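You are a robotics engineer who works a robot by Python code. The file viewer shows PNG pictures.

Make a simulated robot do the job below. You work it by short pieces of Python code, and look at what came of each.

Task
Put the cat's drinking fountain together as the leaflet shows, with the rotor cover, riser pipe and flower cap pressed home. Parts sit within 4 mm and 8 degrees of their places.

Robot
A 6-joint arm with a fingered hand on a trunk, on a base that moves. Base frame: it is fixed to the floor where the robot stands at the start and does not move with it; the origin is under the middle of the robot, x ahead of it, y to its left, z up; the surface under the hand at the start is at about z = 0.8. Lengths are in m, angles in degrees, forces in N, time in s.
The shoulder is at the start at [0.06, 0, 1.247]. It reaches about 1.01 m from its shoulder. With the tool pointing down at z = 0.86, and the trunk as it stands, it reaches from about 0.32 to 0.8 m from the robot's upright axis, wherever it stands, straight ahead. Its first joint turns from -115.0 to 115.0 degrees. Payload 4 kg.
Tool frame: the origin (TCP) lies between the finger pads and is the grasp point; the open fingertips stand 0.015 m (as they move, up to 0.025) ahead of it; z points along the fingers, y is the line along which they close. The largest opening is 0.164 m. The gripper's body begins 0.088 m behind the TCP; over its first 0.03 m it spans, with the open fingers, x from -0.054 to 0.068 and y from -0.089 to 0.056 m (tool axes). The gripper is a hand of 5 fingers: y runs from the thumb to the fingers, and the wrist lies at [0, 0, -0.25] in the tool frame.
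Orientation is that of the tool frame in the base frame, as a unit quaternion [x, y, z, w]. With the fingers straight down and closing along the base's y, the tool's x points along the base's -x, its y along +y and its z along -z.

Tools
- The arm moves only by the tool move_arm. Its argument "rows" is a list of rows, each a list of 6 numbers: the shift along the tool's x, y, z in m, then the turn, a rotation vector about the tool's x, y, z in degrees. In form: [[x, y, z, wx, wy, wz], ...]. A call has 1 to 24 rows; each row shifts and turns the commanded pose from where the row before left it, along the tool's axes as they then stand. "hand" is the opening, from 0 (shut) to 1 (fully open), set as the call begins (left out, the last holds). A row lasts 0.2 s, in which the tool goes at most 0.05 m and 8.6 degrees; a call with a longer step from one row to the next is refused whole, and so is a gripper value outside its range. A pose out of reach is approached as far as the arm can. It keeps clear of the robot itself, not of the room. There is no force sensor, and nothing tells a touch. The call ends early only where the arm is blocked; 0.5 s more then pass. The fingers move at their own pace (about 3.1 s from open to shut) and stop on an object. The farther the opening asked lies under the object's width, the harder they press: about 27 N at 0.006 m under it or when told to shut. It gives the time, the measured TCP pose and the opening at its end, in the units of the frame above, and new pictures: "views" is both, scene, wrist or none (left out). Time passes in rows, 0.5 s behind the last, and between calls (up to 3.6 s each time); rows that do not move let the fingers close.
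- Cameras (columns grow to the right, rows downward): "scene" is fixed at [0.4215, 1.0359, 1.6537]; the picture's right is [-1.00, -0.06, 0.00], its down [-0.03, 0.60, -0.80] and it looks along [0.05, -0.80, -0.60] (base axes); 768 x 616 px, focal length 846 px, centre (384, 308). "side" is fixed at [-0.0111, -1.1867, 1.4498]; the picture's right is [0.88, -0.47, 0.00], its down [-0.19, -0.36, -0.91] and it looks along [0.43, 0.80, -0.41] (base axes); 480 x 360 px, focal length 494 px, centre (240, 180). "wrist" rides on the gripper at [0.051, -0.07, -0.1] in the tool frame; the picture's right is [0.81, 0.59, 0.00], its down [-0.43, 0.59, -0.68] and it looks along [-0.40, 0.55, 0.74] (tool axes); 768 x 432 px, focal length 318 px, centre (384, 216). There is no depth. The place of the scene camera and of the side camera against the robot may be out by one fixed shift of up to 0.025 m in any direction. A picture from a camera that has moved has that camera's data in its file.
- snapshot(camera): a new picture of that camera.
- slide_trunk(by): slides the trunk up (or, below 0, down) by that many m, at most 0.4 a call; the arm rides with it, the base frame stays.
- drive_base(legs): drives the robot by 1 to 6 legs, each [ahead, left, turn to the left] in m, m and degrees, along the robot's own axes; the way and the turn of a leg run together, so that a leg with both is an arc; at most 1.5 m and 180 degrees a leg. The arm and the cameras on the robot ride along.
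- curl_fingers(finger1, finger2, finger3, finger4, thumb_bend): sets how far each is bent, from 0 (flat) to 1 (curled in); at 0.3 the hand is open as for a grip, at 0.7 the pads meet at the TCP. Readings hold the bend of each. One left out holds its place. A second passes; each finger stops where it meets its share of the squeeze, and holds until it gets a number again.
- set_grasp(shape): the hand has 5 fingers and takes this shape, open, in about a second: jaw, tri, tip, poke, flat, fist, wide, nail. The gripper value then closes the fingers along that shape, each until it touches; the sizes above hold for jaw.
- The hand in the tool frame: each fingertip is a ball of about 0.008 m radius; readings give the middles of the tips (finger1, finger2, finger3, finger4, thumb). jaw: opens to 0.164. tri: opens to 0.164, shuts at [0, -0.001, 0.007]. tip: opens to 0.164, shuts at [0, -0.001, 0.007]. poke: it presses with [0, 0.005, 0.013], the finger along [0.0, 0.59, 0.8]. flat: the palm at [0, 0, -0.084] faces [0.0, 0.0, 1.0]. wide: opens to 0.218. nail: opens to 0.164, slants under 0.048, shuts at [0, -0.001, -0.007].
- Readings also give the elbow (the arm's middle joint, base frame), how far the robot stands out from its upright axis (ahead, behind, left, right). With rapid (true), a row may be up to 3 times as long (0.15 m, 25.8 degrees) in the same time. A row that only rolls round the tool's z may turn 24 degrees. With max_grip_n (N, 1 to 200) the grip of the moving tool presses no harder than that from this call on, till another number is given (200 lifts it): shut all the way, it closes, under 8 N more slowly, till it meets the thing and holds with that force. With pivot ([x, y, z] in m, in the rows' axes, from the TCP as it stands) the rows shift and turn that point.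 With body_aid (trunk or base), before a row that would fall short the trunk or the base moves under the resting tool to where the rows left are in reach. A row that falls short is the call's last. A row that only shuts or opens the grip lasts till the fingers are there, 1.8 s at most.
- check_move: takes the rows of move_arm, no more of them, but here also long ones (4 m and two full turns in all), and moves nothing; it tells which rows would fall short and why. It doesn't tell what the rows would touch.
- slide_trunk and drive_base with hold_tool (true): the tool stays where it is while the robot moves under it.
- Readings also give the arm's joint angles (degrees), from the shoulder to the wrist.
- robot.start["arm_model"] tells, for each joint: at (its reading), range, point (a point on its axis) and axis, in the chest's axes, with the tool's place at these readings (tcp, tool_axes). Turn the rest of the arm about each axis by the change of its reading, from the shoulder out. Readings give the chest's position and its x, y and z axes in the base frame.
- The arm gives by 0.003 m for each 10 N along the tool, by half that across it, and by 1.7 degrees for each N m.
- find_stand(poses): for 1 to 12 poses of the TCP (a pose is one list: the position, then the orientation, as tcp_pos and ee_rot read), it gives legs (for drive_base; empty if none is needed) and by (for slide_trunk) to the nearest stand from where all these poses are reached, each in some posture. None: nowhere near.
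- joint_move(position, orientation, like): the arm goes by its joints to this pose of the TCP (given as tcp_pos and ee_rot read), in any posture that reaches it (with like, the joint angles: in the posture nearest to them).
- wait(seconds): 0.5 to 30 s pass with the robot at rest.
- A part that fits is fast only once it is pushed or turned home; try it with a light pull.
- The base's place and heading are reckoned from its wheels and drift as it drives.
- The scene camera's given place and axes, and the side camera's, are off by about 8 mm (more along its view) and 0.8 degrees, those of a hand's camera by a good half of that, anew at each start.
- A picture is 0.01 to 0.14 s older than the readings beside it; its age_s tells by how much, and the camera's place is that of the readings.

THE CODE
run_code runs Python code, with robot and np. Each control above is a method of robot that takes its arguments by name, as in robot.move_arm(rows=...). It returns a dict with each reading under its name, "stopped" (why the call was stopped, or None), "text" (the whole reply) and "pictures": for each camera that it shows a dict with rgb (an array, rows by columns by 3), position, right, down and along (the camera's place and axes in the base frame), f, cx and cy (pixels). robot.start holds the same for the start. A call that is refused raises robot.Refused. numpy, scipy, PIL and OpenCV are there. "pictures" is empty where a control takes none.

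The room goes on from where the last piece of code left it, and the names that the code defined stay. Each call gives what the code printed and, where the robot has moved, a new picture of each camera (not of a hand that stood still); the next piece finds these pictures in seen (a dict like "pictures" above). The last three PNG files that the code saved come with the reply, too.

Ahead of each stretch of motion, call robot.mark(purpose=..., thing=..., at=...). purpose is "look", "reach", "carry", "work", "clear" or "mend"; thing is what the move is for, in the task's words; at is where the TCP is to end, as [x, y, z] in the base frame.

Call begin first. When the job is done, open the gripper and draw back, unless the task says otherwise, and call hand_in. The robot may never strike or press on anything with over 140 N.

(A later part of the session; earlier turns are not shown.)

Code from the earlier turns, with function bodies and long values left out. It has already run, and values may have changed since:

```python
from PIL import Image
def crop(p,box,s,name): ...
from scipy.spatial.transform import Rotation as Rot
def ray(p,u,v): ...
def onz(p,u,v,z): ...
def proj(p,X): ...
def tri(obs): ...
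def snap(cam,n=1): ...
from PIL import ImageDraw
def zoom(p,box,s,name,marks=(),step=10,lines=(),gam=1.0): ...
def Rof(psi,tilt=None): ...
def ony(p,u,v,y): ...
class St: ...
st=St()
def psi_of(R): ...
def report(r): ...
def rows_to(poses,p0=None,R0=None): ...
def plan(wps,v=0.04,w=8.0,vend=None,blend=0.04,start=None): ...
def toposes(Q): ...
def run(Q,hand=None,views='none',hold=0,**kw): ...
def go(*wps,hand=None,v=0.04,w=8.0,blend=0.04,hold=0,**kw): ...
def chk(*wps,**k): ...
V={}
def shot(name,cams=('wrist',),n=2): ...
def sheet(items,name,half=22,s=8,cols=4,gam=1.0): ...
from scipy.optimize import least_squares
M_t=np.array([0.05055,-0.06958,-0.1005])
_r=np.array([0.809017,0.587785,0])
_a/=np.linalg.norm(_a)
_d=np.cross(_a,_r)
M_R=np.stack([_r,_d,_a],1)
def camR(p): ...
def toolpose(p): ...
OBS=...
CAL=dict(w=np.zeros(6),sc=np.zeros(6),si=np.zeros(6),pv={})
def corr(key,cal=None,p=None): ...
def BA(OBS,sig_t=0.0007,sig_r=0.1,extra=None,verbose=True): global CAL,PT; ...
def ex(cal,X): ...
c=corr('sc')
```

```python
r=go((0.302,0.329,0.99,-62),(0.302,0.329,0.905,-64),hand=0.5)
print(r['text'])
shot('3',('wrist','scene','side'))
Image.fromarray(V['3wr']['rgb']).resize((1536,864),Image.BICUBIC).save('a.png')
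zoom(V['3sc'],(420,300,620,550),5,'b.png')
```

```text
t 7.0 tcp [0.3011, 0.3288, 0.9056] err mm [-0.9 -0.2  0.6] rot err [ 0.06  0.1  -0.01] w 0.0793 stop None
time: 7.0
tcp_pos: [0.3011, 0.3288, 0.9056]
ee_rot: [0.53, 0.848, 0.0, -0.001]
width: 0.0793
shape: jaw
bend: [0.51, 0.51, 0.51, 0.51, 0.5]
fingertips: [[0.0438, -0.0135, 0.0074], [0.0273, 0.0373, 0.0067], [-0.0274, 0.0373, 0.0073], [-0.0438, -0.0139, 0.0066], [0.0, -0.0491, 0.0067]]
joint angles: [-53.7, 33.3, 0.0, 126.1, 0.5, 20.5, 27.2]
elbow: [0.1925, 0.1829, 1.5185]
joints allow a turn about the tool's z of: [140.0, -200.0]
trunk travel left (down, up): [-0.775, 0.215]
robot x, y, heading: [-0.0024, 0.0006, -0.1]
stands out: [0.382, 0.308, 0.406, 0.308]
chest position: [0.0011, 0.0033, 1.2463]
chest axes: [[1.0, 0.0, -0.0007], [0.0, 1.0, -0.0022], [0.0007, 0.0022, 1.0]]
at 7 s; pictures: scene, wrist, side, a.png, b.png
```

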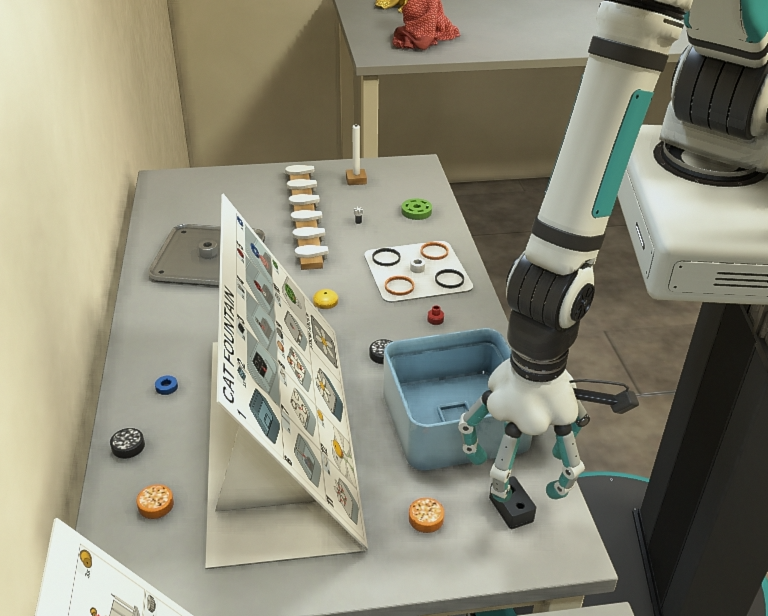

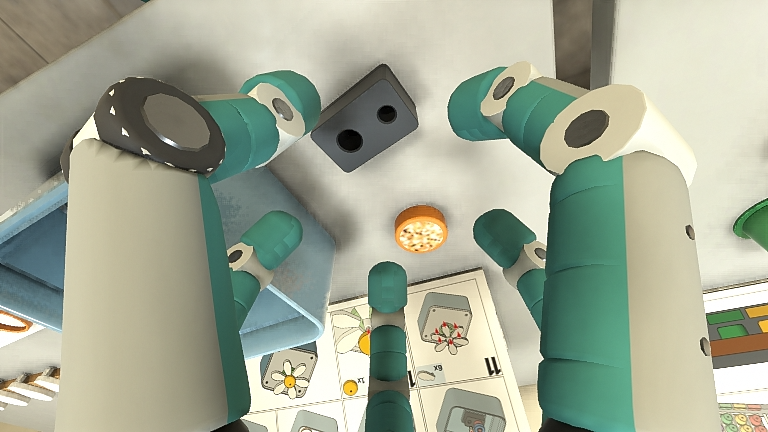

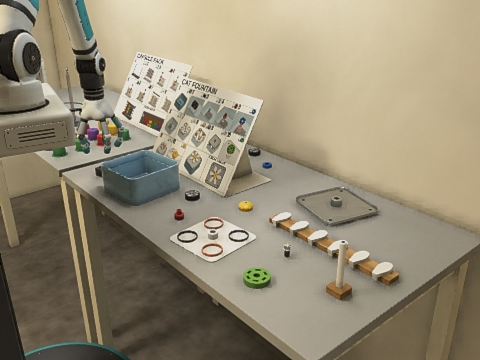

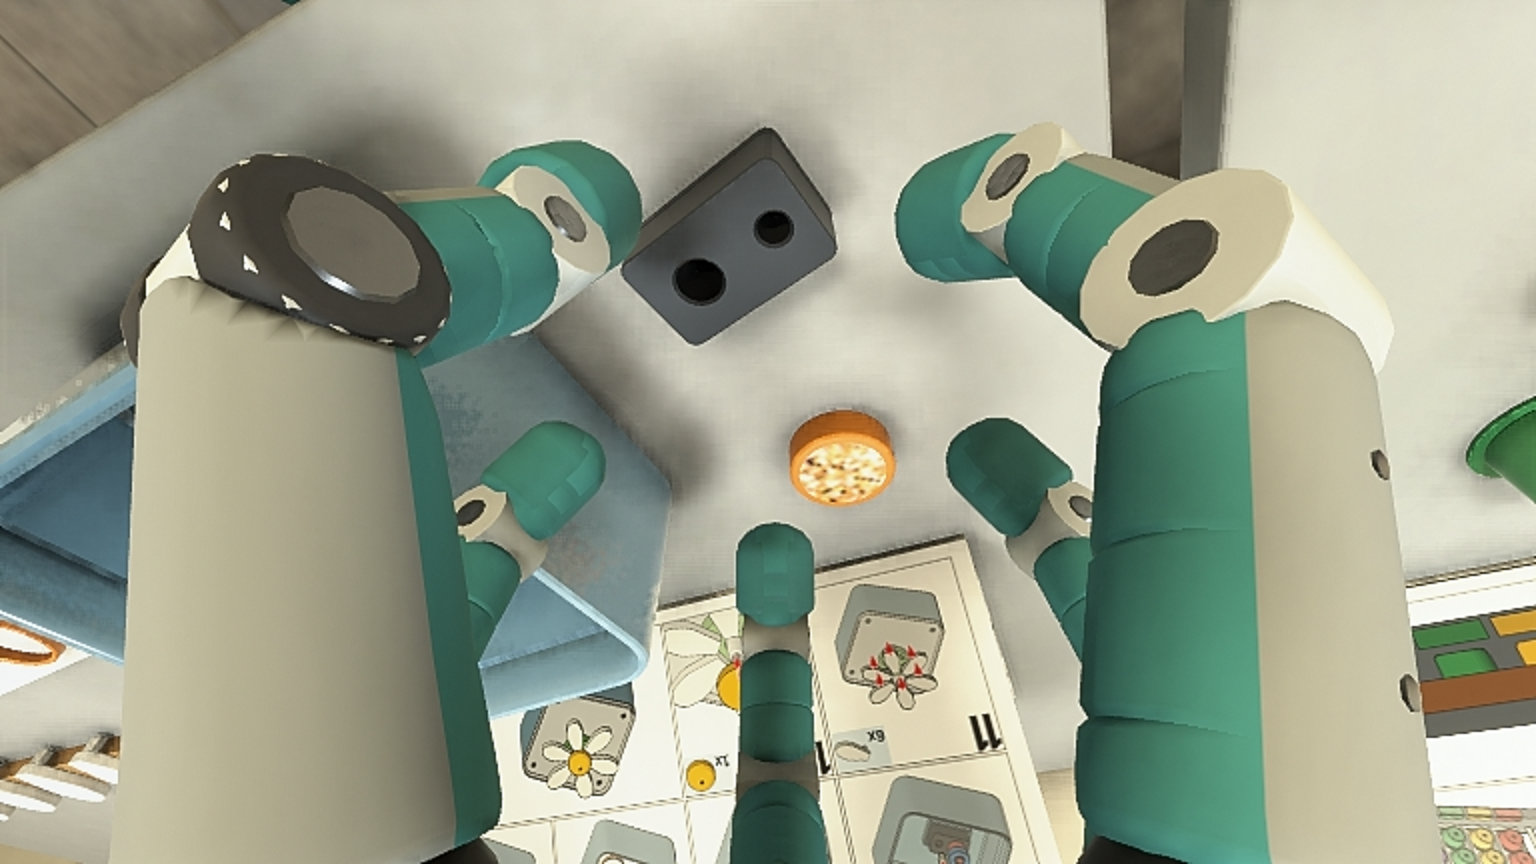

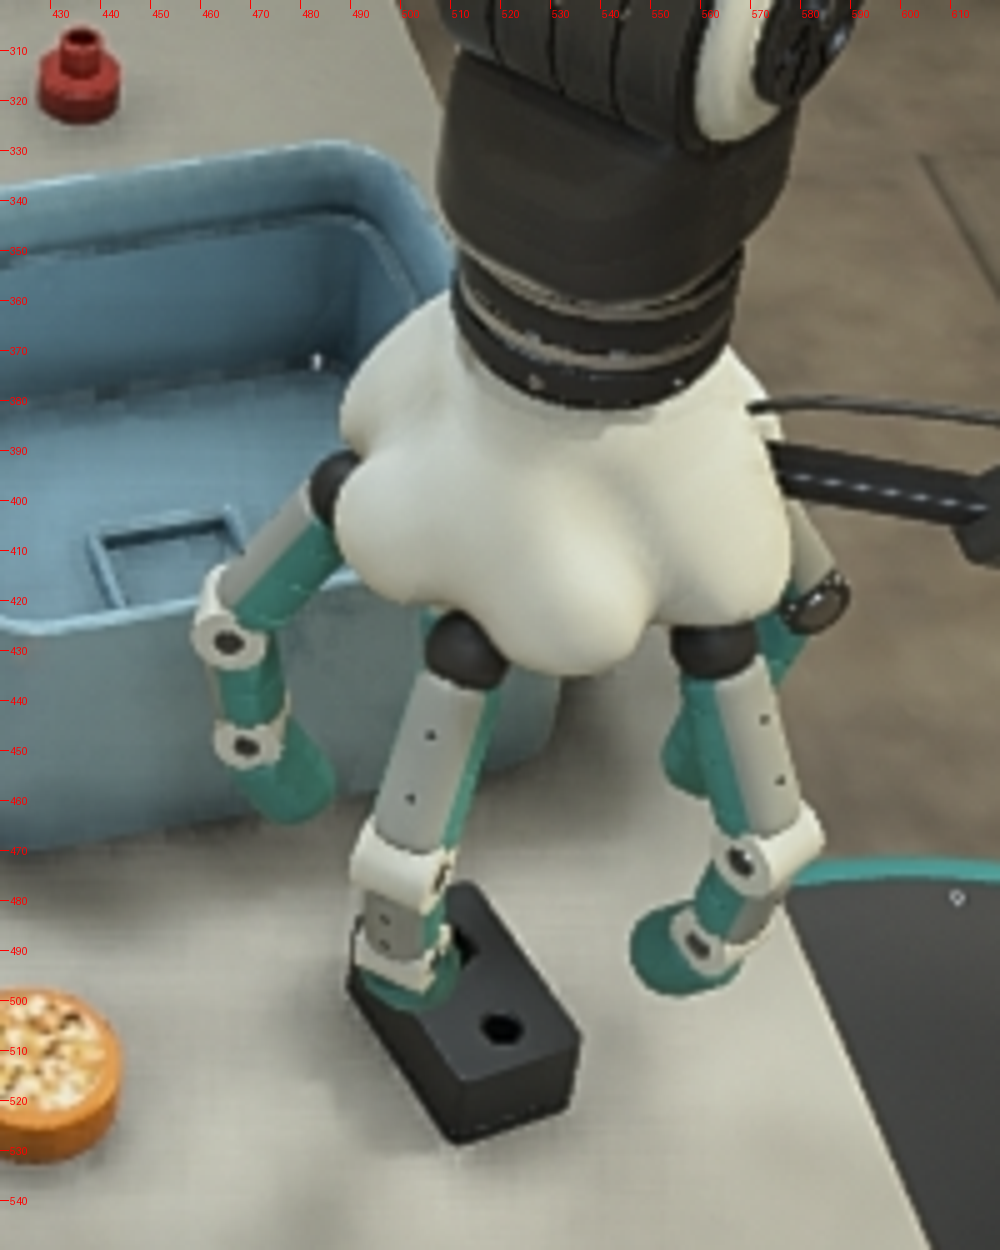

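```python
c=corr('3wr');T=c['T']+V['3wr']['tips']@c['TR'].T
print(c['T'],st.p,proj(c,T),proj(corr('sc'),T))
def circ(cen,r,n=48,R=None):
    a=np.linspace(0,2*np.pi,n+1);X=np.stack([r*np.cos(a),r*np.sin(a),0*a],1)
    if R is not None:X=X@R.T
    return np.array(cen)+X
def ball(c,X,r):
    d=X-c['position'];d/=np.linalg.norm(d);e1=np.cross(d,[0,0,1.]);e1/=np.linalg.norm(e1);e2=np.cross(d,e1)
    return proj(c,circ(X,r,R=np.stack([e1,e2,d],1)))
zoom(V['3wr'],(220,50,560,330),4.2,'a.png',lines=[ball(c,t,0.008) for t in T])
zoom(V['3sc'],(450,410,600,535),9,'b.png',lines=[ball(corr('sc'),t,0.008) for t in T],step=5)
sheet([('3wr',349.5,140.5),('3wr',387,114),('3wr',422,235),('3wr',482,268),('3wr',587,129),('3wr',505,87),('3wr',282,109),('3wr',176,122)],'c.png',gam=0.7)
```

```text
[0.3013 0.3307 0.9056] [0.302 0.329 0.905] [[460.7981 115.7086]
 [479.267  219.4743]
 [384.6431 262.6471]
 [291.6069 221.1483]
 [302.2269 109.3371]] [[549.4934 489.1472]
 [503.9176 491.1196]
 [481.7609 458.8262]
 [512.5546 437.8672]
 [556.0184 454.4176]]
at 7 s; pictures: a.png, b.png, c.png
```

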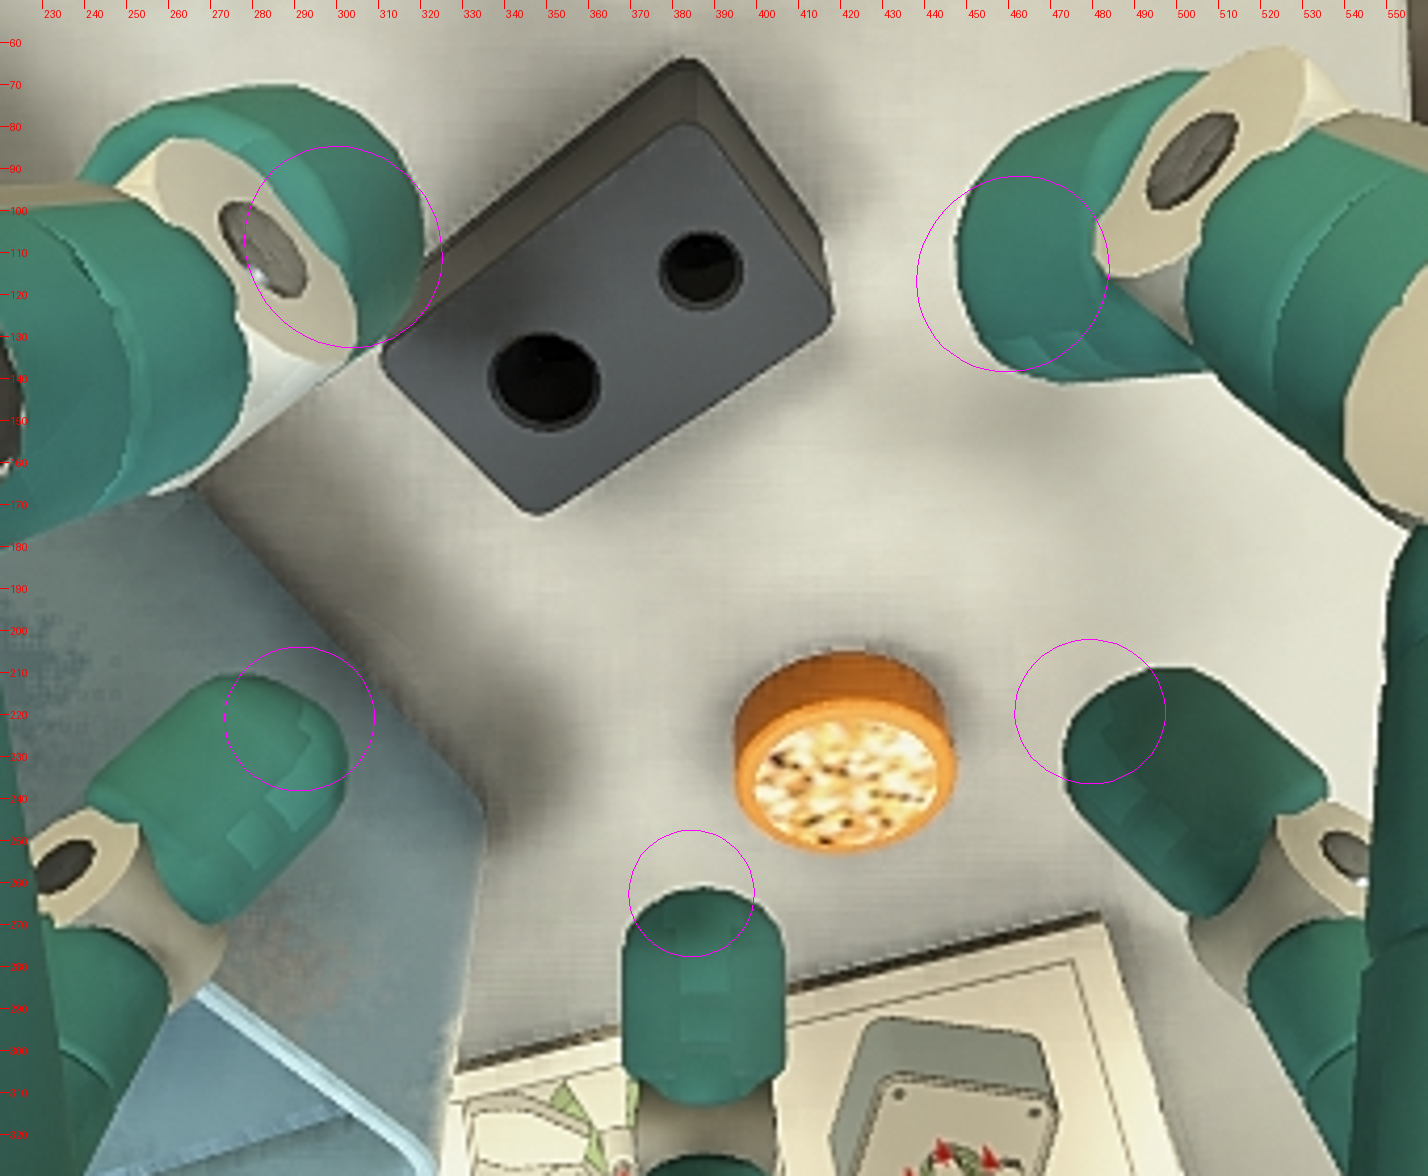

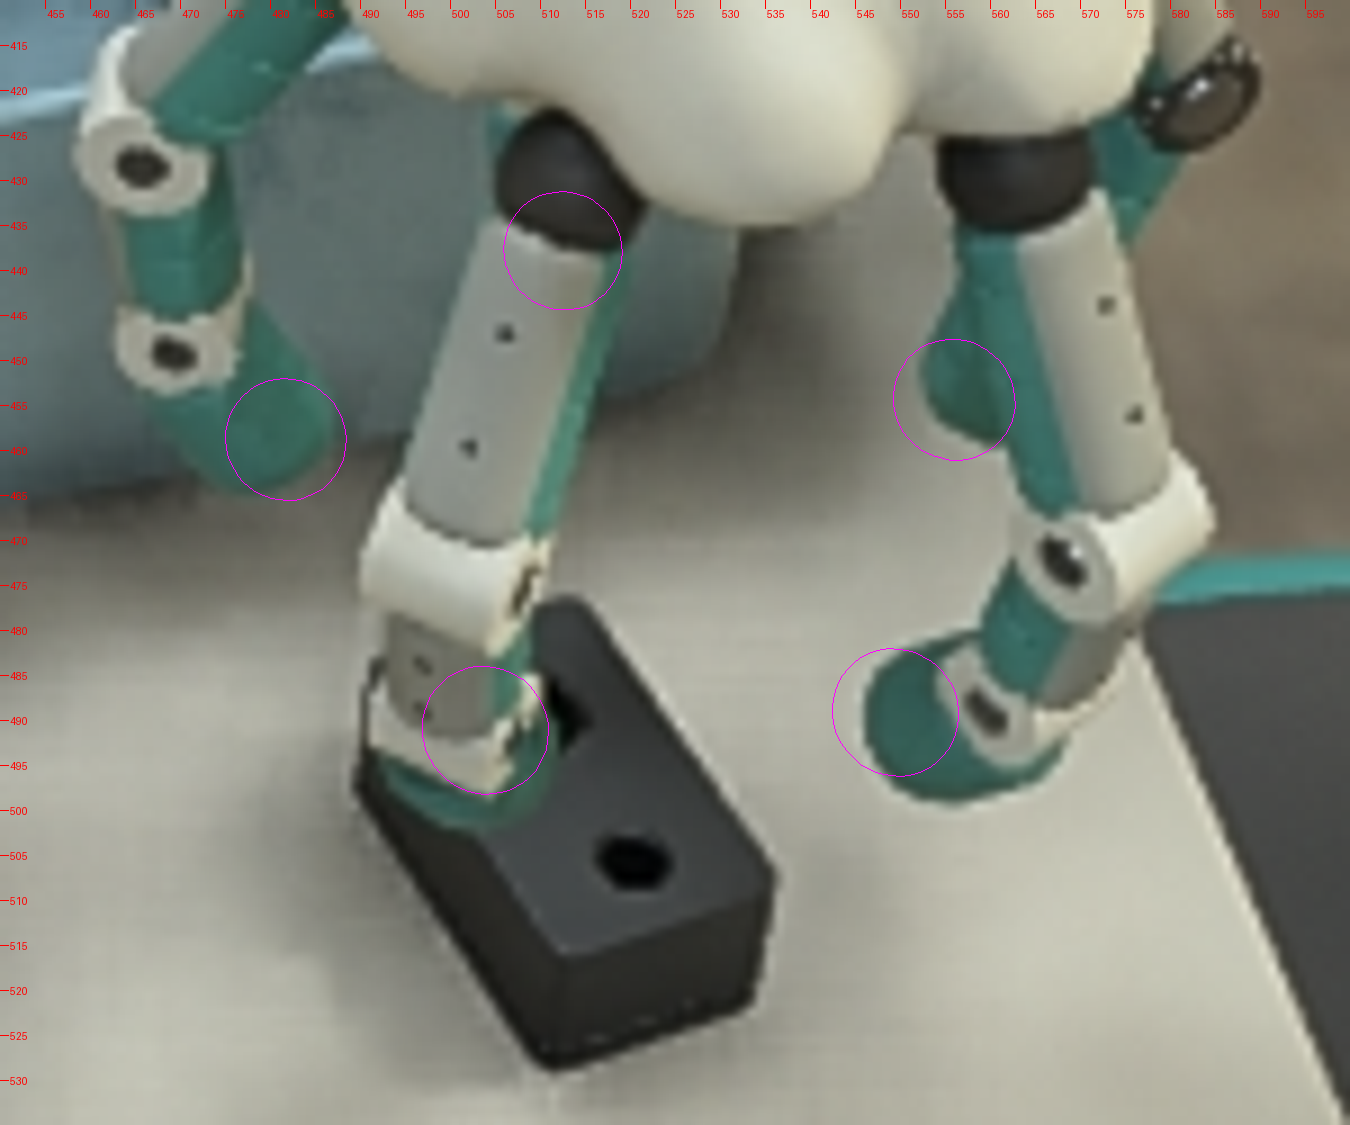

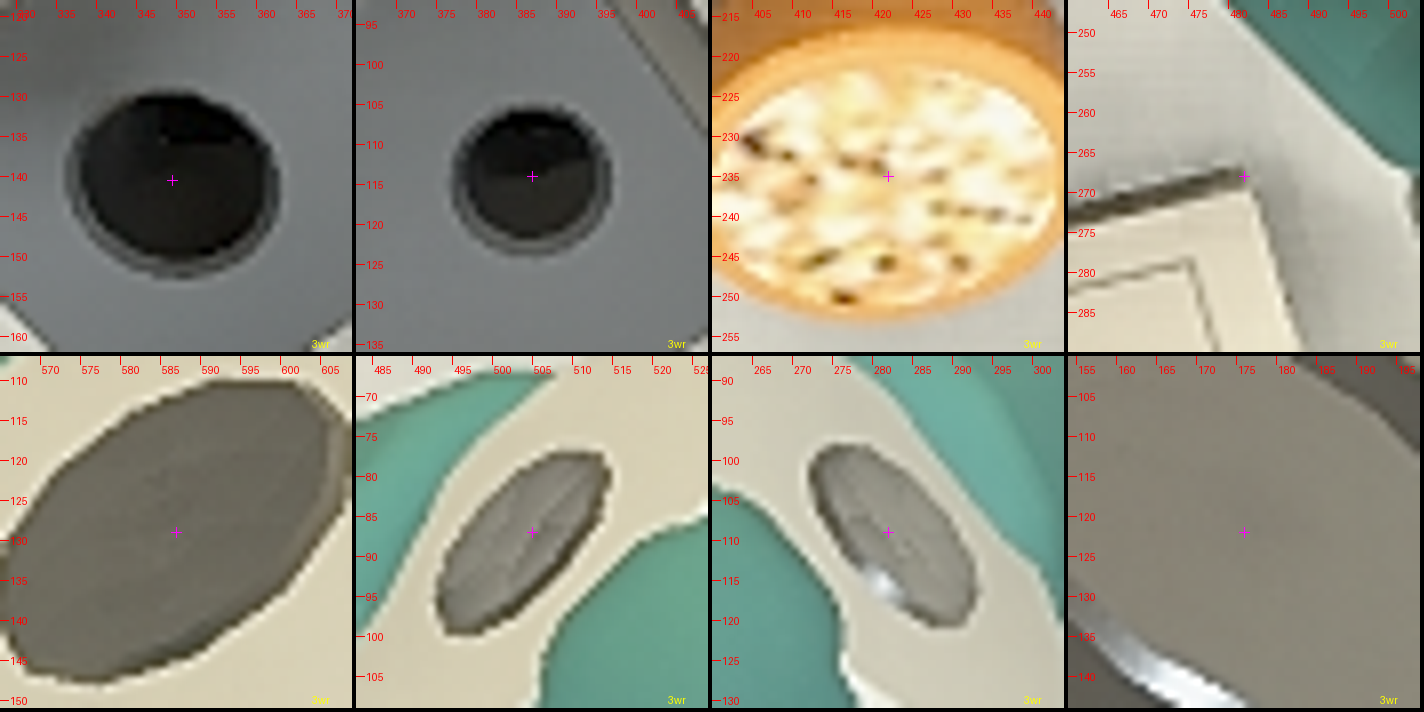

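```python
OBS['or1s'].append(('3wr',405.0,231.0));OBS['or1t'].append(('3wr',416.3,250.1));OBS['lBL'].append(('3wr',482.3,268.9))
OBS['pbig']=[('3wr',349.6,141.0),('sc',509.3,489.7)];OBS['psm']=[('3wr',386.9,114.4),('sc',520.4,505.9)]
OBS['lBLi']=[('3wr',475.3,278.5),('2wr',543.0,174.2)]
OBS['pip1']=[('3wr',586.8,128.7),('sc',568.2,472.3)];OBS['dip1']=[('3wr',503.8,88.2),('sc',559.6,489.0)]
def ex(cal,X):
    z=[X[k][2] for k in ('sA','sB','sC','sD')]
    return [(a-np.mean(z))/0.0002 for a in z]+[(X[a][2]-X[b][2])/0.0003 for a,b in [('lBR','lBL'),('lBRi','lBLi'),('blk1','blk2'),('blk1','or1s'),('blk1','or1t'),('pbig','psm')]]
BA(OBS,extra=ex)
c=corr('3wr')
for k in ('pip1','dip1'):
    x=c['TR'].T@(PT[k]-c['T']);print(k,x,'radial',x[0]*np.cos(np.radians(-18))+x[1]*np.sin(np.radians(-18)),'side',-x[0]*np.sin(np.radians(-18))+x[1]*np.cos(np.radians(-18)))
from scipy.ndimage import map_coordinates,gaussian_filter
def rrect(cx,cy,z,a,b,r,ang,n=10):
    pts=[]
    for k,(sx,sy) in enumerate([(1,1),(-1,1),(-1,-1),(1,-1)]):
        t=np.linspace(0,np.pi/2,5)+k*np.pi/2
        pts+=list(np.stack([sx*(a-r)+r*np.cos(t),sy*(b-r)+r*np.sin(t)],1))
        sx2,sy2=[(1,1),(-1,1),(-1,-1),(1,-1)][(k+1)%4];t2=(k+1)*np.pi/2
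        nx=np.array([sx2*(a-r)+r*np.cos(t2),sy2*(b-r)+r*np.sin(t2)])
        pts+=list(np.linspace(pts[-1],nx,n+2)[1:-1])
    pts.append(pts[0]);pts=np.array(pts);c_,s_=np.cos(np.radians(ang)),np.sin(np.radians(ang))
    return np.stack([cx+c_*pts[:,0]-s_*pts[:,1],cy+s_*pts[:,0]+c_*pts[:,1],np.full(len(pts),z)],1)
def fitpts(model,x0,obs,prior=None,show=True):
    """obs: (key, curve index, [(u,v)..]); distance of picked points from projected curves"""
    C={k:corr(k) for k,_,_ in obs}
    def f(x):
        cur=model(x);r=[]
        for k,i,pts in obs:
            L=proj(C[k],cur[i]);A=L[:-1];B=L[1:]-A;nb=(B*B).sum(1)+1e-12
            for q in pts:
                t=np.clip(((q-A)*B).sum(1)/nb,0,1);dv=q-A-t[:,None]*B;dd=np.hypot(*dv.T);j=dd.argmin()
                r.append(dd[j]*np.sign(B[j,0]*dv[j,1]-B[j,1]*dv[j,0]))
        if prior:r+=list(prior(x))
        return np.array(r)
    s=least_squares(f,x0,x_scale='jac',loss='soft_l1',f_scale=.6,diff_step=None)
    if show:print('fit',s.x,'rms',np.round(np.sqrt(np.mean(s.fun**2)),2),'n',len(s.fun))
    return s.x
def z2(box,s,pts): return [(box[0]+x/s,box[1]+y/s) for x,y in pts]
# pump
pm=lambda x:[rrect(x[0],x[1],x[2],x[3],x[4],0.004,x[5]),rrect(x[0],x[1],x[6],x[3],x[4],0.004,x[5])]
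o3=lambda pts:z2((220,50),4.2,pts)
xp=fitpts(pm,[0.302,0.329,0.84,0.029,0.018,116,0.81],[('3wr',0,o3([(450,440),(500,490),(600,480),(700,414),(790,355),(800,257),(730,160),(600,178),(450,297)])),('3wr',1,o3([(500,201),(600,120),(740,109),(790,185)])),
  ('sc',0,z2((360,310),5,[(700,850),(740,836),(800,870),(850,945),(820,1018),(700,945)])),('sc',1,z2((360,310),5,[(680,990),(720,1050),(800,1083),(840,1069)]))])
# basin
bm=lambda x:[rrect(x[0],x[1],x[2],x[3],x[3],x[4],x[5])]
xb=fitpts(bm,[0.373,0.163,0.895,0.083,0.018,17.5],[('sc',0,z2((360,310),5,[(250,145),(400,124),(550,103),(650,93),(715,125),(780,250),(850,380),(885,450),(850,492),(700,519),(500,555),(340,582),(265,555),(225,470),(170,320),(128,210),(165,162)])),
   ('si',0,z2((85,135),9,[(250,228),(400,173),(550,137),(700,195),(750,297),(600,347),(430,398),(300,347),(200,298)])),
   ('2wr',0,[(620-x/3,432-y/3) for x,y in [(520,805),(700,781),(860,765),(940,783),(1030,980),(1120,1200),(415,870),(400,1100),(388,1280)]])])
zoom(V['2wr'],(220,0,520,190),4.5,'a.png',lines=[proj(corr('2wr'),l) for l in bm(xb)])
zoom(V['3wr'],(290,50,440,190),7,'b.png',lines=[proj(corr('3wr'),l) for l in pm(xp)])
zoom(V['0sc'],(360,310,560,550),5,'c.png',lines=[proj(corr('sc'),l) for l in bm(xb)+pm(xp)+[rrect(xb[0],xb[1],xp[6],xb[3],xb[3],xb[4],xb[5])]])
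```

```text
cost 45.32376261507935 188 117
w [-0.88  0.98 -0.8   0.24  0.2   0.33] +- [2.6  2.62 3.84 0.17 0.15 0.21]
sc [ -4.34  -3.96 -15.81  -0.33   0.14   0.53] +- [4.99 4.26 7.19 0.23 0.22 0.2 ]
si [ 9.09 14.57  0.62 -0.47 -0.15  0.23] +- [6.27 6.39 5.53 0.22 0.22 0.22]
0wr [ 0.13  0.22  0.65  0.11 -0.12  0.05]
1wr [-0.2  -0.17  0.5   0.01  0.01 -0.02]
2wr [-0.2  -0.1   0.01 -0.09 -0.02  0.04]
3wr [ 0.25  0.03 -1.58  0.15  0.17 -0.09]
yellow [ 0.5886 -0.1016  0.8267] [1.8 1.9 4.2] [('0wr', 0.1, 0.2), ('1wr', -0.3, -0.1), ('sc', -0.1, 0.3), ('si', -0.1, 0.0)]
red [ 0.4045 -0.0666  0.8329] [2.1 2.3 4.1] [('0wr', -0.1, -0.3), ('1wr', 0.0, 0.3), ('sc', 0.4, -0.2), ('si', 0.0, 0.1)]
blk1 [0.4832 0.0296 0.8225] [1.9 2.  4.1] [('0wr', -0.1, 0.4), ('1wr', -0.1, -0.1), ('2wr', -0.0, -0.0), ('si', -0.2, -0.3)]
sA [0.3593 0.1393 0.8204] [2.2 2.2 4.2] [('1wr', 0.5, -0.6), ('2wr', -0.0, 0.4), ('sc', -0.3, -0.1)]
sB [0.3395 0.2002 0.8205] [2.3 2.3 4.2] [('1wr', -0.1, 0.2), ('2wr', 0.0, -0.2)]
sC [0.3795 0.2126 0.8204] [2.2 2.2 4.2] [('1wr', 0.2, 0.5), ('2wr', -0.3, -0.1)]
sD [0.3984 0.1516 0.8205] [2.1 2.1 4.2] [('1wr', -0.3, -0.2), ('2wr', 0.4, -0.4), ('sc', -0.6, -0.1)]
lBR [ 0.5641 -0.0152  0.8119] [1.8 1.9 4.2] [('0wr', 0.4, 0.0), ('1wr', -0.1, -0.1), ('2wr', 0.0, 0.2), ('si', 0.3, 0.2)]
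lBRi [ 0.5658 -0.0054  0.8175] [1.8 1.8 4.2] [('0wr', 0.1, -0.3), ('1wr', 0.1, 0.1), ('2wr', -0.1, 0.2)]
lBL [0.4763 0.3952 0.8119] [2.1 2.1 4.2] [('2wr', -0.2, -0.1), ('sc', 0.2, 0.2), ('3wr', 0.1, 0.3)]
lTR [0.7061 0.0156 1.0735] [1.8 2.1 4.1] [('sc', -0.0, -0.0), ('si', -0.1, 0.1)]
or1s [0.4001 0.3295 0.8226] [2.2 2.2 4.1] [('2wr', 0.1, 0.1), ('sc', -0.2, -0.0), ('3wr', -0.1, -0.3)]
or1t [0.4251 0.3359 0.8225] [2.1 2.1 4.1] [('2wr', 0.1, -0.1), ('sc', -0.1, 0.0), ('3wr', -0.1, -0.0)]
blue [0.7939 0.1269 0.8184] [1.6 1.9 4.3] [('0wr', -0.2, 0.3), ('si', 0.1, 0.1), ('sc', 0.2, 0.2)]
blk2 [0.813  0.247  0.8225] [1.9 2.1 4.2] [('sc', -0.0, -0.0), ('si', -0.1, 0.0)]
green [ 0.4476 -0.4092  0.8235] [2.6 2.6 4.3] [('0wr', 0.0, 0.0), ('sc', 0.0, -0.1), ('si', 0.0, 0.1)]
rotor [ 0.5564 -0.3605  0.8399] [2.4 2.4 4.3] [('0wr', -0.1, 0.1), ('sc', 0.4, 0.3), ('si', 0.2, -0.2)]
tray [ 0.4393 -0.2055  0.8281] [2.2 2.4 4.1] [('0wr', -0.1, -0.1), ('sc', 0.0, 0.1), ('si', -0.1, -0.2)]
pipe [ 0.5757 -0.5259  0.9343] [2.8 2.9 4.4] [('sc', -0.1, -0.1), ('si', -0.1, 0.1)]
lid [ 0.8121 -0.2166  0.8396] [2.  2.1 4.4] [('sc', 0.0, 0.0), ('si', 0.1, -0.1)]
pbig [0.3083 0.3081 0.8323] [2.5 2.4 4.3] [('3wr', 0.2, -0.4), ('sc', -0.8, -0.9)]
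psm [0.2959 0.3331 0.8323] [2.5 2.4 4.3] [('3wr', 0.2, -0.3), ('sc', -0.7, -0.9)]
lBLi [0.4822 0.3874 0.8175] [2.1 2.1 4.2] [('3wr', 0.0, -0.0), ('2wr', -0.0, -0.0)]
pip1 [0.2564 0.3811 0.9446] [2.7 2.6 4.1] [('3wr', -0.0, 0.1), ('sc', 0.7, 0.3)]
dip1 [0.2598 0.3742 0.9094] [2.7 2.5 4.2] [('3wr', -0.1, 0.2), ('sc', 1.4, 0.4)]
pip1 [ 0.0652 -0.0186 -0.0403] radial 0.06778499718826685 side 0.002427366463063428
dip1 [ 0.0574 -0.0185 -0.0052] radial 0.06027185091197286 side 0.00014280947778239073
fit [  0.3036   0.318    0.832    0.0288   0.0177 116.4673   0.8074] rms 0.41 n 23
fit [ 0.3737  0.1607  0.8899  0.087   0.0237 17.6486] rms 1.06 n 35
at 7 s; pictures: a.png, b.png, c.png
```

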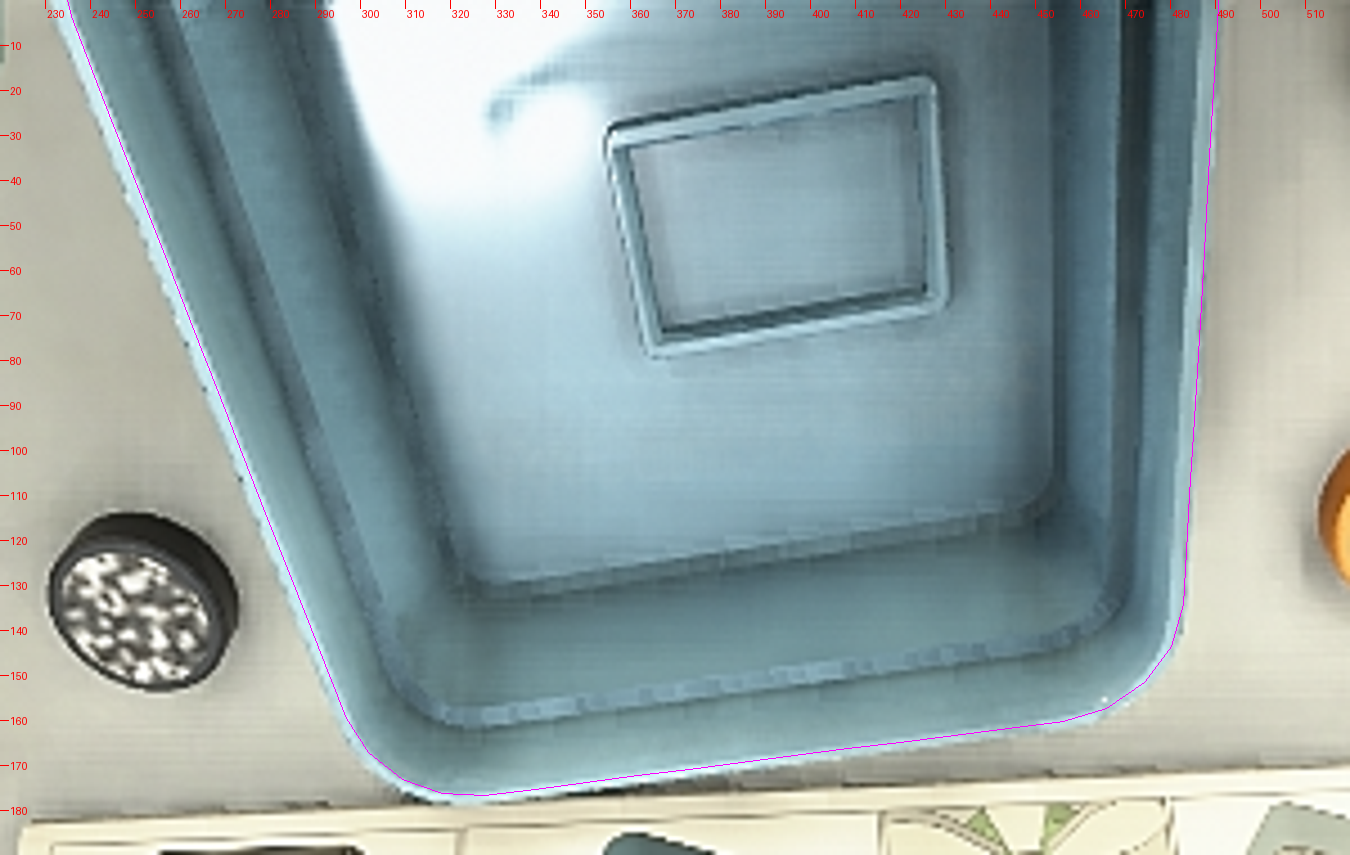

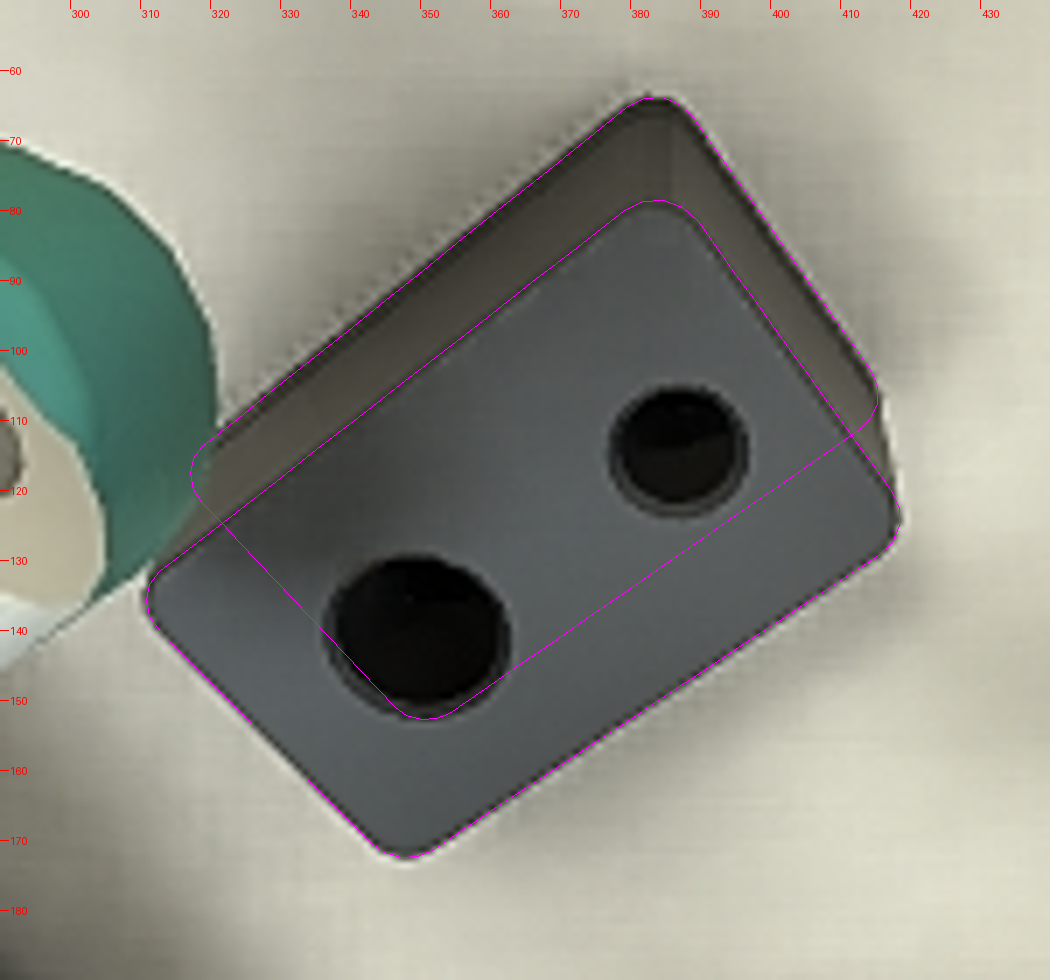

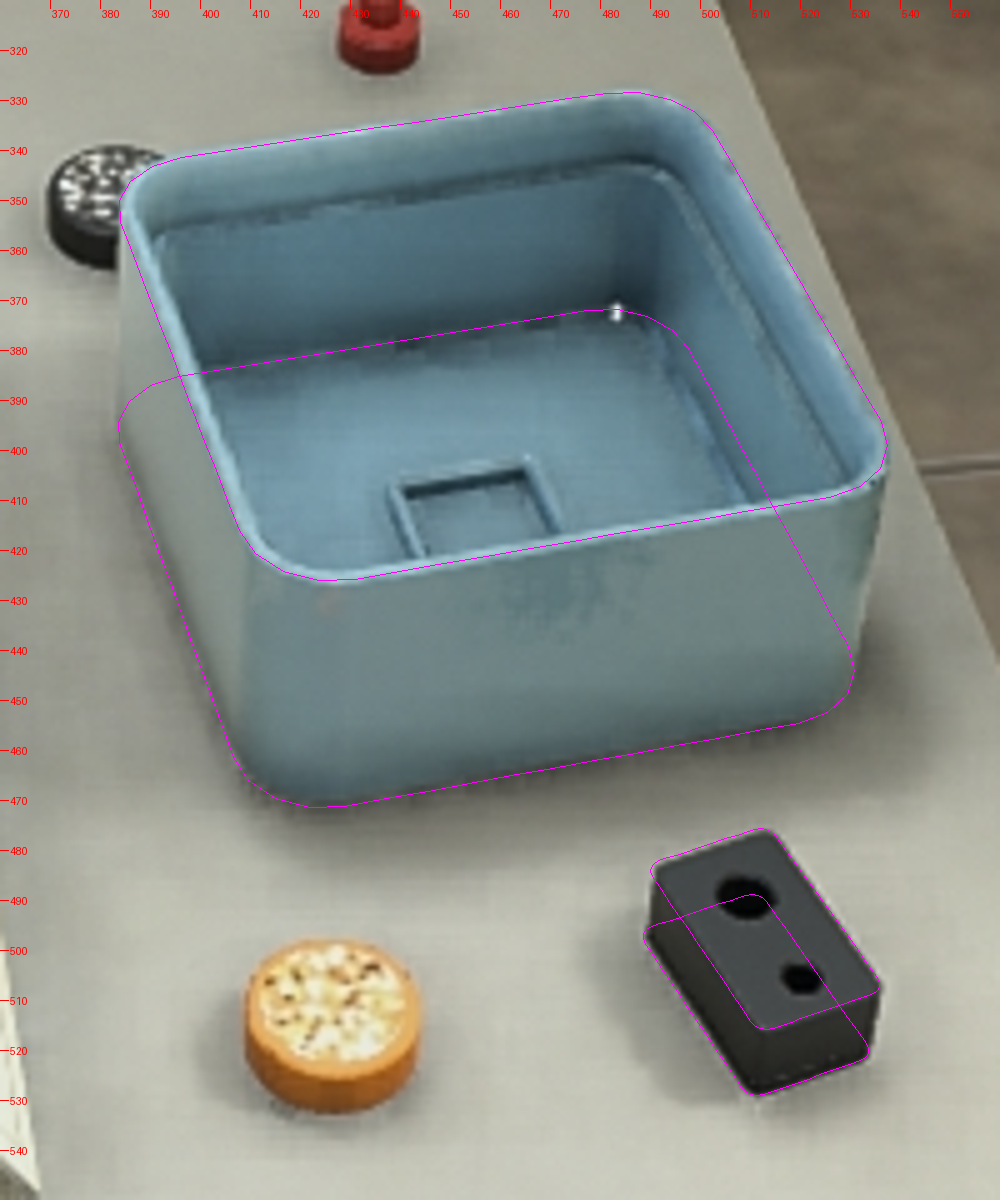

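```python
del OBS['pip1'],OBS['dip1']
BA(OBS,extra=ex)
xp=fitpts(pm,[0.302,0.329,0.84,0.029,0.018,116,0.81],[('3wr',0,o3([(450,440),(500,490),(600,480),(700,414),(790,355),(800,257),(730,160),(600,178),(450,297)])),('3wr',1,o3([(500,201),(600,120),(740,109),(790,185)])),
  ('sc',0,z2((360,310),5,[(700,850),(740,836),(800,870),(850,945),(820,1018),(700,945)])),('sc',1,z2((360,310),5,[(680,990),(720,1050),(800,1083),(840,1069)]))])
bobs=[('sc',0,z2((360,310),5,[(250,145),(400,124),(550,103),(650,93),(715,125),(780,250),(850,380),(883,450),(850,492),(700,519),(500,555),(340,580),(265,555),(225,470),(170,320),(128,210),(165,162)])),
   ('si',0,z2((85,135),9,[(250,228),(400,173),(550,137),(700,195),(750,297),(600,347),(430,398),(300,347),(200,298)])),
   ('2wr',0,z2((220,0),4.5,[(75,40),(170,280),(260,500),(345,720),(450,798),(700,768),(1000,730),(1150,685),(1190,560),(1205,300),(1217,50)]))]
xb=fitpts(bm,[0.373,0.163,0.895,0.083,0.018,17.5],bobs)
c=corr('3wr')
# knuckle pins on finger 1: plane offset sideways by about 9.5 mm
er=np.array([np.cos(np.radians(-18)),np.sin(np.radians(-18)),0]);es=np.array([er[1],-er[0],0])
for n,uv in dict(pip=(586.8,128.7),dip=(503.8,88.2)).items():
    o,d=ray(c,*uv);o=c['TR'].T@(o-c['T']);d=c['TR'].T@d
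    for off in (0.009,0.010):
        x=o+d*(off-o@es)/(d@es);print(n,off,x@er,x[2])
```

```text
cost 15.745015662085152 180 111
w [ 0.26 -2.19 -0.47 -0.26 -0.06  0.31] +- [2.46 2.6  3.8  0.17 0.15 0.21]
sc [ 5.62 -4.33 -4.71  0.01  0.65  0.4 ] +- [5.1  3.9  7.06 0.22 0.23 0.2 ]
si [10.04  8.04 -2.81 -0.09  0.03  0.23] +- [6.12 6.22 5.47 0.22 0.22 0.22]
0wr [ 0.01  0.03 -0.06 -0.01  0.01  0.04]
1wr [-0.1  -0.01  0.22  0.02  0.02 -0.02]
2wr [ 0.2  -0.19 -0.06 -0.03 -0.04 -0.01]
3wr [-0.15  0.16 -0.09  0.01 -0.01 -0.02]
yellow [ 0.5893 -0.1017  0.8273] [1.7 1.9 4.1] [('0wr', 0.0, 0.1), ('1wr', -0.1, -0.1), ('sc', -0.1, 0.1), ('si', -0.1, 0.0)]
red [ 0.4044 -0.0669  0.8342] [2.  2.2 4. ] [('0wr', -0.1, -0.1), ('1wr', -0.0, 0.2), ('sc', 0.6, -0.1), ('si', 0.0, 0.2)]
blk1 [0.4834 0.0294 0.824 ] [1.8 2.  4.1] [('0wr', -0.2, 0.2), ('1wr', -0.0, -0.1), ('2wr', 0.0, -0.1), ('si', -0.1, -0.1)]
sA [0.3596 0.139  0.8223] [2.  2.2 4.1] [('1wr', 0.7, -0.5), ('2wr', -0.1, 0.4), ('sc', -0.2, -0.1)]
sB [0.3398 0.1997 0.8223] [2.1 2.2 4.1] [('1wr', -0.1, 0.2), ('2wr', 0.0, -0.2)]
sC [0.3798 0.2122 0.8223] [2.  2.1 4.1] [('1wr', 0.1, 0.4), ('2wr', -0.2, -0.2)]
sD [0.3986 0.1513 0.8224] [1.9 2.1 4.1] [('1wr', -0.3, -0.2), ('2wr', 0.4, -0.3), ('sc', -0.4, -0.1)]
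lBR [ 0.5644 -0.0154  0.8137] [1.7 1.8 4.1] [('0wr', 0.3, 0.1), ('1wr', -0.1, -0.1), ('2wr', 0.1, 0.1), ('si', 0.3, 0.1)]
lBRi [ 0.566  -0.0056  0.8196] [1.7 1.8 4.1] [('0wr', 0.1, -0.2), ('1wr', 0.1, 0.1), ('2wr', -0.1, 0.1)]
lBL [0.4777 0.3955 0.8137] [2.  2.  4.1] [('2wr', -0.2, 0.1), ('sc', 0.3, 0.2), ('3wr', 0.0, 0.2)]
lTR [0.7092 0.0159 1.075 ] [1.8 2.1 4. ] [('sc', 0.0, 0.0), ('si', 0.1, -0.1)]
or1s [0.4007 0.329  0.824 ] [2.  2.1 4. ] [('2wr', 0.0, 0.0), ('sc', 0.0, 0.0), ('3wr', -0.0, 0.0)]
or1t [0.426  0.3355 0.824 ] [2. 2. 4.] [('2wr', -0.1, -0.0), ('sc', 0.0, 0.0), ('3wr', 0.0, 0.0)]
blue [0.7954 0.1289 0.8198] [1.6 1.8 4.2] [('0wr', 0.0, -0.1), ('si', -0.0, -0.1), ('sc', -0.0, -0.0)]
blk2 [0.8146 0.249  0.824 ] [1.8 2.  4.1] [('sc', -0.0, -0.0), ('si', -0.1, 0.1)]
green [ 0.4474 -0.4101  0.8229] [2.5 2.6 4.2] [('0wr', 0.0, -0.0), ('sc', -0.1, -0.0), ('si', -0.0, 0.0)]
rotor [ 0.5567 -0.3614  0.8391] [2.3 2.3 4.2] [('0wr', -0.1, 0.0), ('sc', 0.3, 0.2), ('si', 0.2, -0.2)]
tray [ 0.4392 -0.2063  0.8286] [2.1 2.3 4.1] [('0wr', -0.1, -0.0), ('sc', 0.0, 0.0), ('si', -0.1, -0.1)]
pipe [ 0.5763 -0.5278  0.9325] [2.7 2.9 4.3] [('sc', -0.1, -0.1), ('si', -0.1, 0.1)]
lid [ 0.8132 -0.2163  0.8381] [2.  2.1 4.3] [('sc', -0.1, -0.0), ('si', -0.1, 0.1)]
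pbig [0.3076 0.3071 0.8327] [2.3 2.4 4.1] [('3wr', 0.1, -0.1), ('sc', -0.2, -0.2)]
psm [0.295  0.3324 0.8327] [2.4 2.4 4.1] [('3wr', -0.0, 0.0), ('sc', 0.1, 0.0)]
lBLi [0.4834 0.3875 0.8196] [2.  2.  4.1] [('3wr', -0.1, -0.1), ('2wr', 0.0, 0.1)]
fit [  0.3027   0.3171   0.8325   0.0292   0.0179 116.8015   0.809 ] rms 0.31 n 23
fit [ 0.3734  0.16    0.8923  0.0867  0.0212 17.635 ] rms 0.59 n 37
pip 0.009 0.06962254390401043 -0.050876900350423686
pip 0.01 0.06964273354030254 -0.05202685410102762
dip 0.009 0.06293635788287152 -0.018697700225132965
dip 0.01 0.06311004718604822 -0.02058641542871298
at 7 s; pictures: none, as the robot has not moved
```

```python
def true_tcp(key): c=corr(key);return c['T'],Rot.from_matrix(c['TR'])
def u2(a): return np.array([np.cos(np.radians(a)),np.sin(np.radians(a))])
def shotp(name,cams=('wrist',),n=2):
    shot(name,cams,n);T,R=true_tcp(name+'wr');st.off=T-st.p
    print(name,'true',T,'off mm',np.round(st.off*1000,1),'rot',np.round(np.degrees((R*st.R.inv()).as_rotvec()),2),'tips',np.round(np.array(st.last['fingertips'])*1000,1).tolist())
g=xp[:2]+0.011*u2(xp[5])-np.array([-0.0007,0.0017])
robot.mark(purpose='reach',thing='pump',at=[g[0],g[1],0.8305])
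r=go((g[0],g[1],0.862,-153.2),(g[0],g[1],0.830,-153.2),hand=0.58,blend=0.008,v=0.02)
shotp('4',('wrist','scene'))
c=corr('4wr');T=c['T']+V['4wr']['tips']@c['TR'].T
zoom(V['4wr'],(200,30,580,340),3.6,'a.png',lines=[ball(c,t,0.008) for t in T]+[proj(c,l) for l in pm(xp)],step=20)
zoom(V['4sc'],(450,420,600,560),8,'b.png',lines=[ball(corr('sc'),t,0.008) for t in T],step=5)
```

```text
t 10.2 tcp [0.2973, 0.3263, 0.8307] err mm [-1.2  1.1  0.7] rot err [-0.41  0.25  0.16] w 0.095 stop None
4 true [0.2993 0.328  0.8306] off mm [0.8 2.8 0.6] rot [-0.31  0.02  0.22] tips [[53.6, -17.4, 6.0], [33.3, 44.6, 5.7], [-32.4, 45.4, 6.8], [-52.3, -16.9, 6.3], [0.3, -55.4, 6.8]]
at 10 s; pictures: scene, wrist, side, a.png, b.png
```

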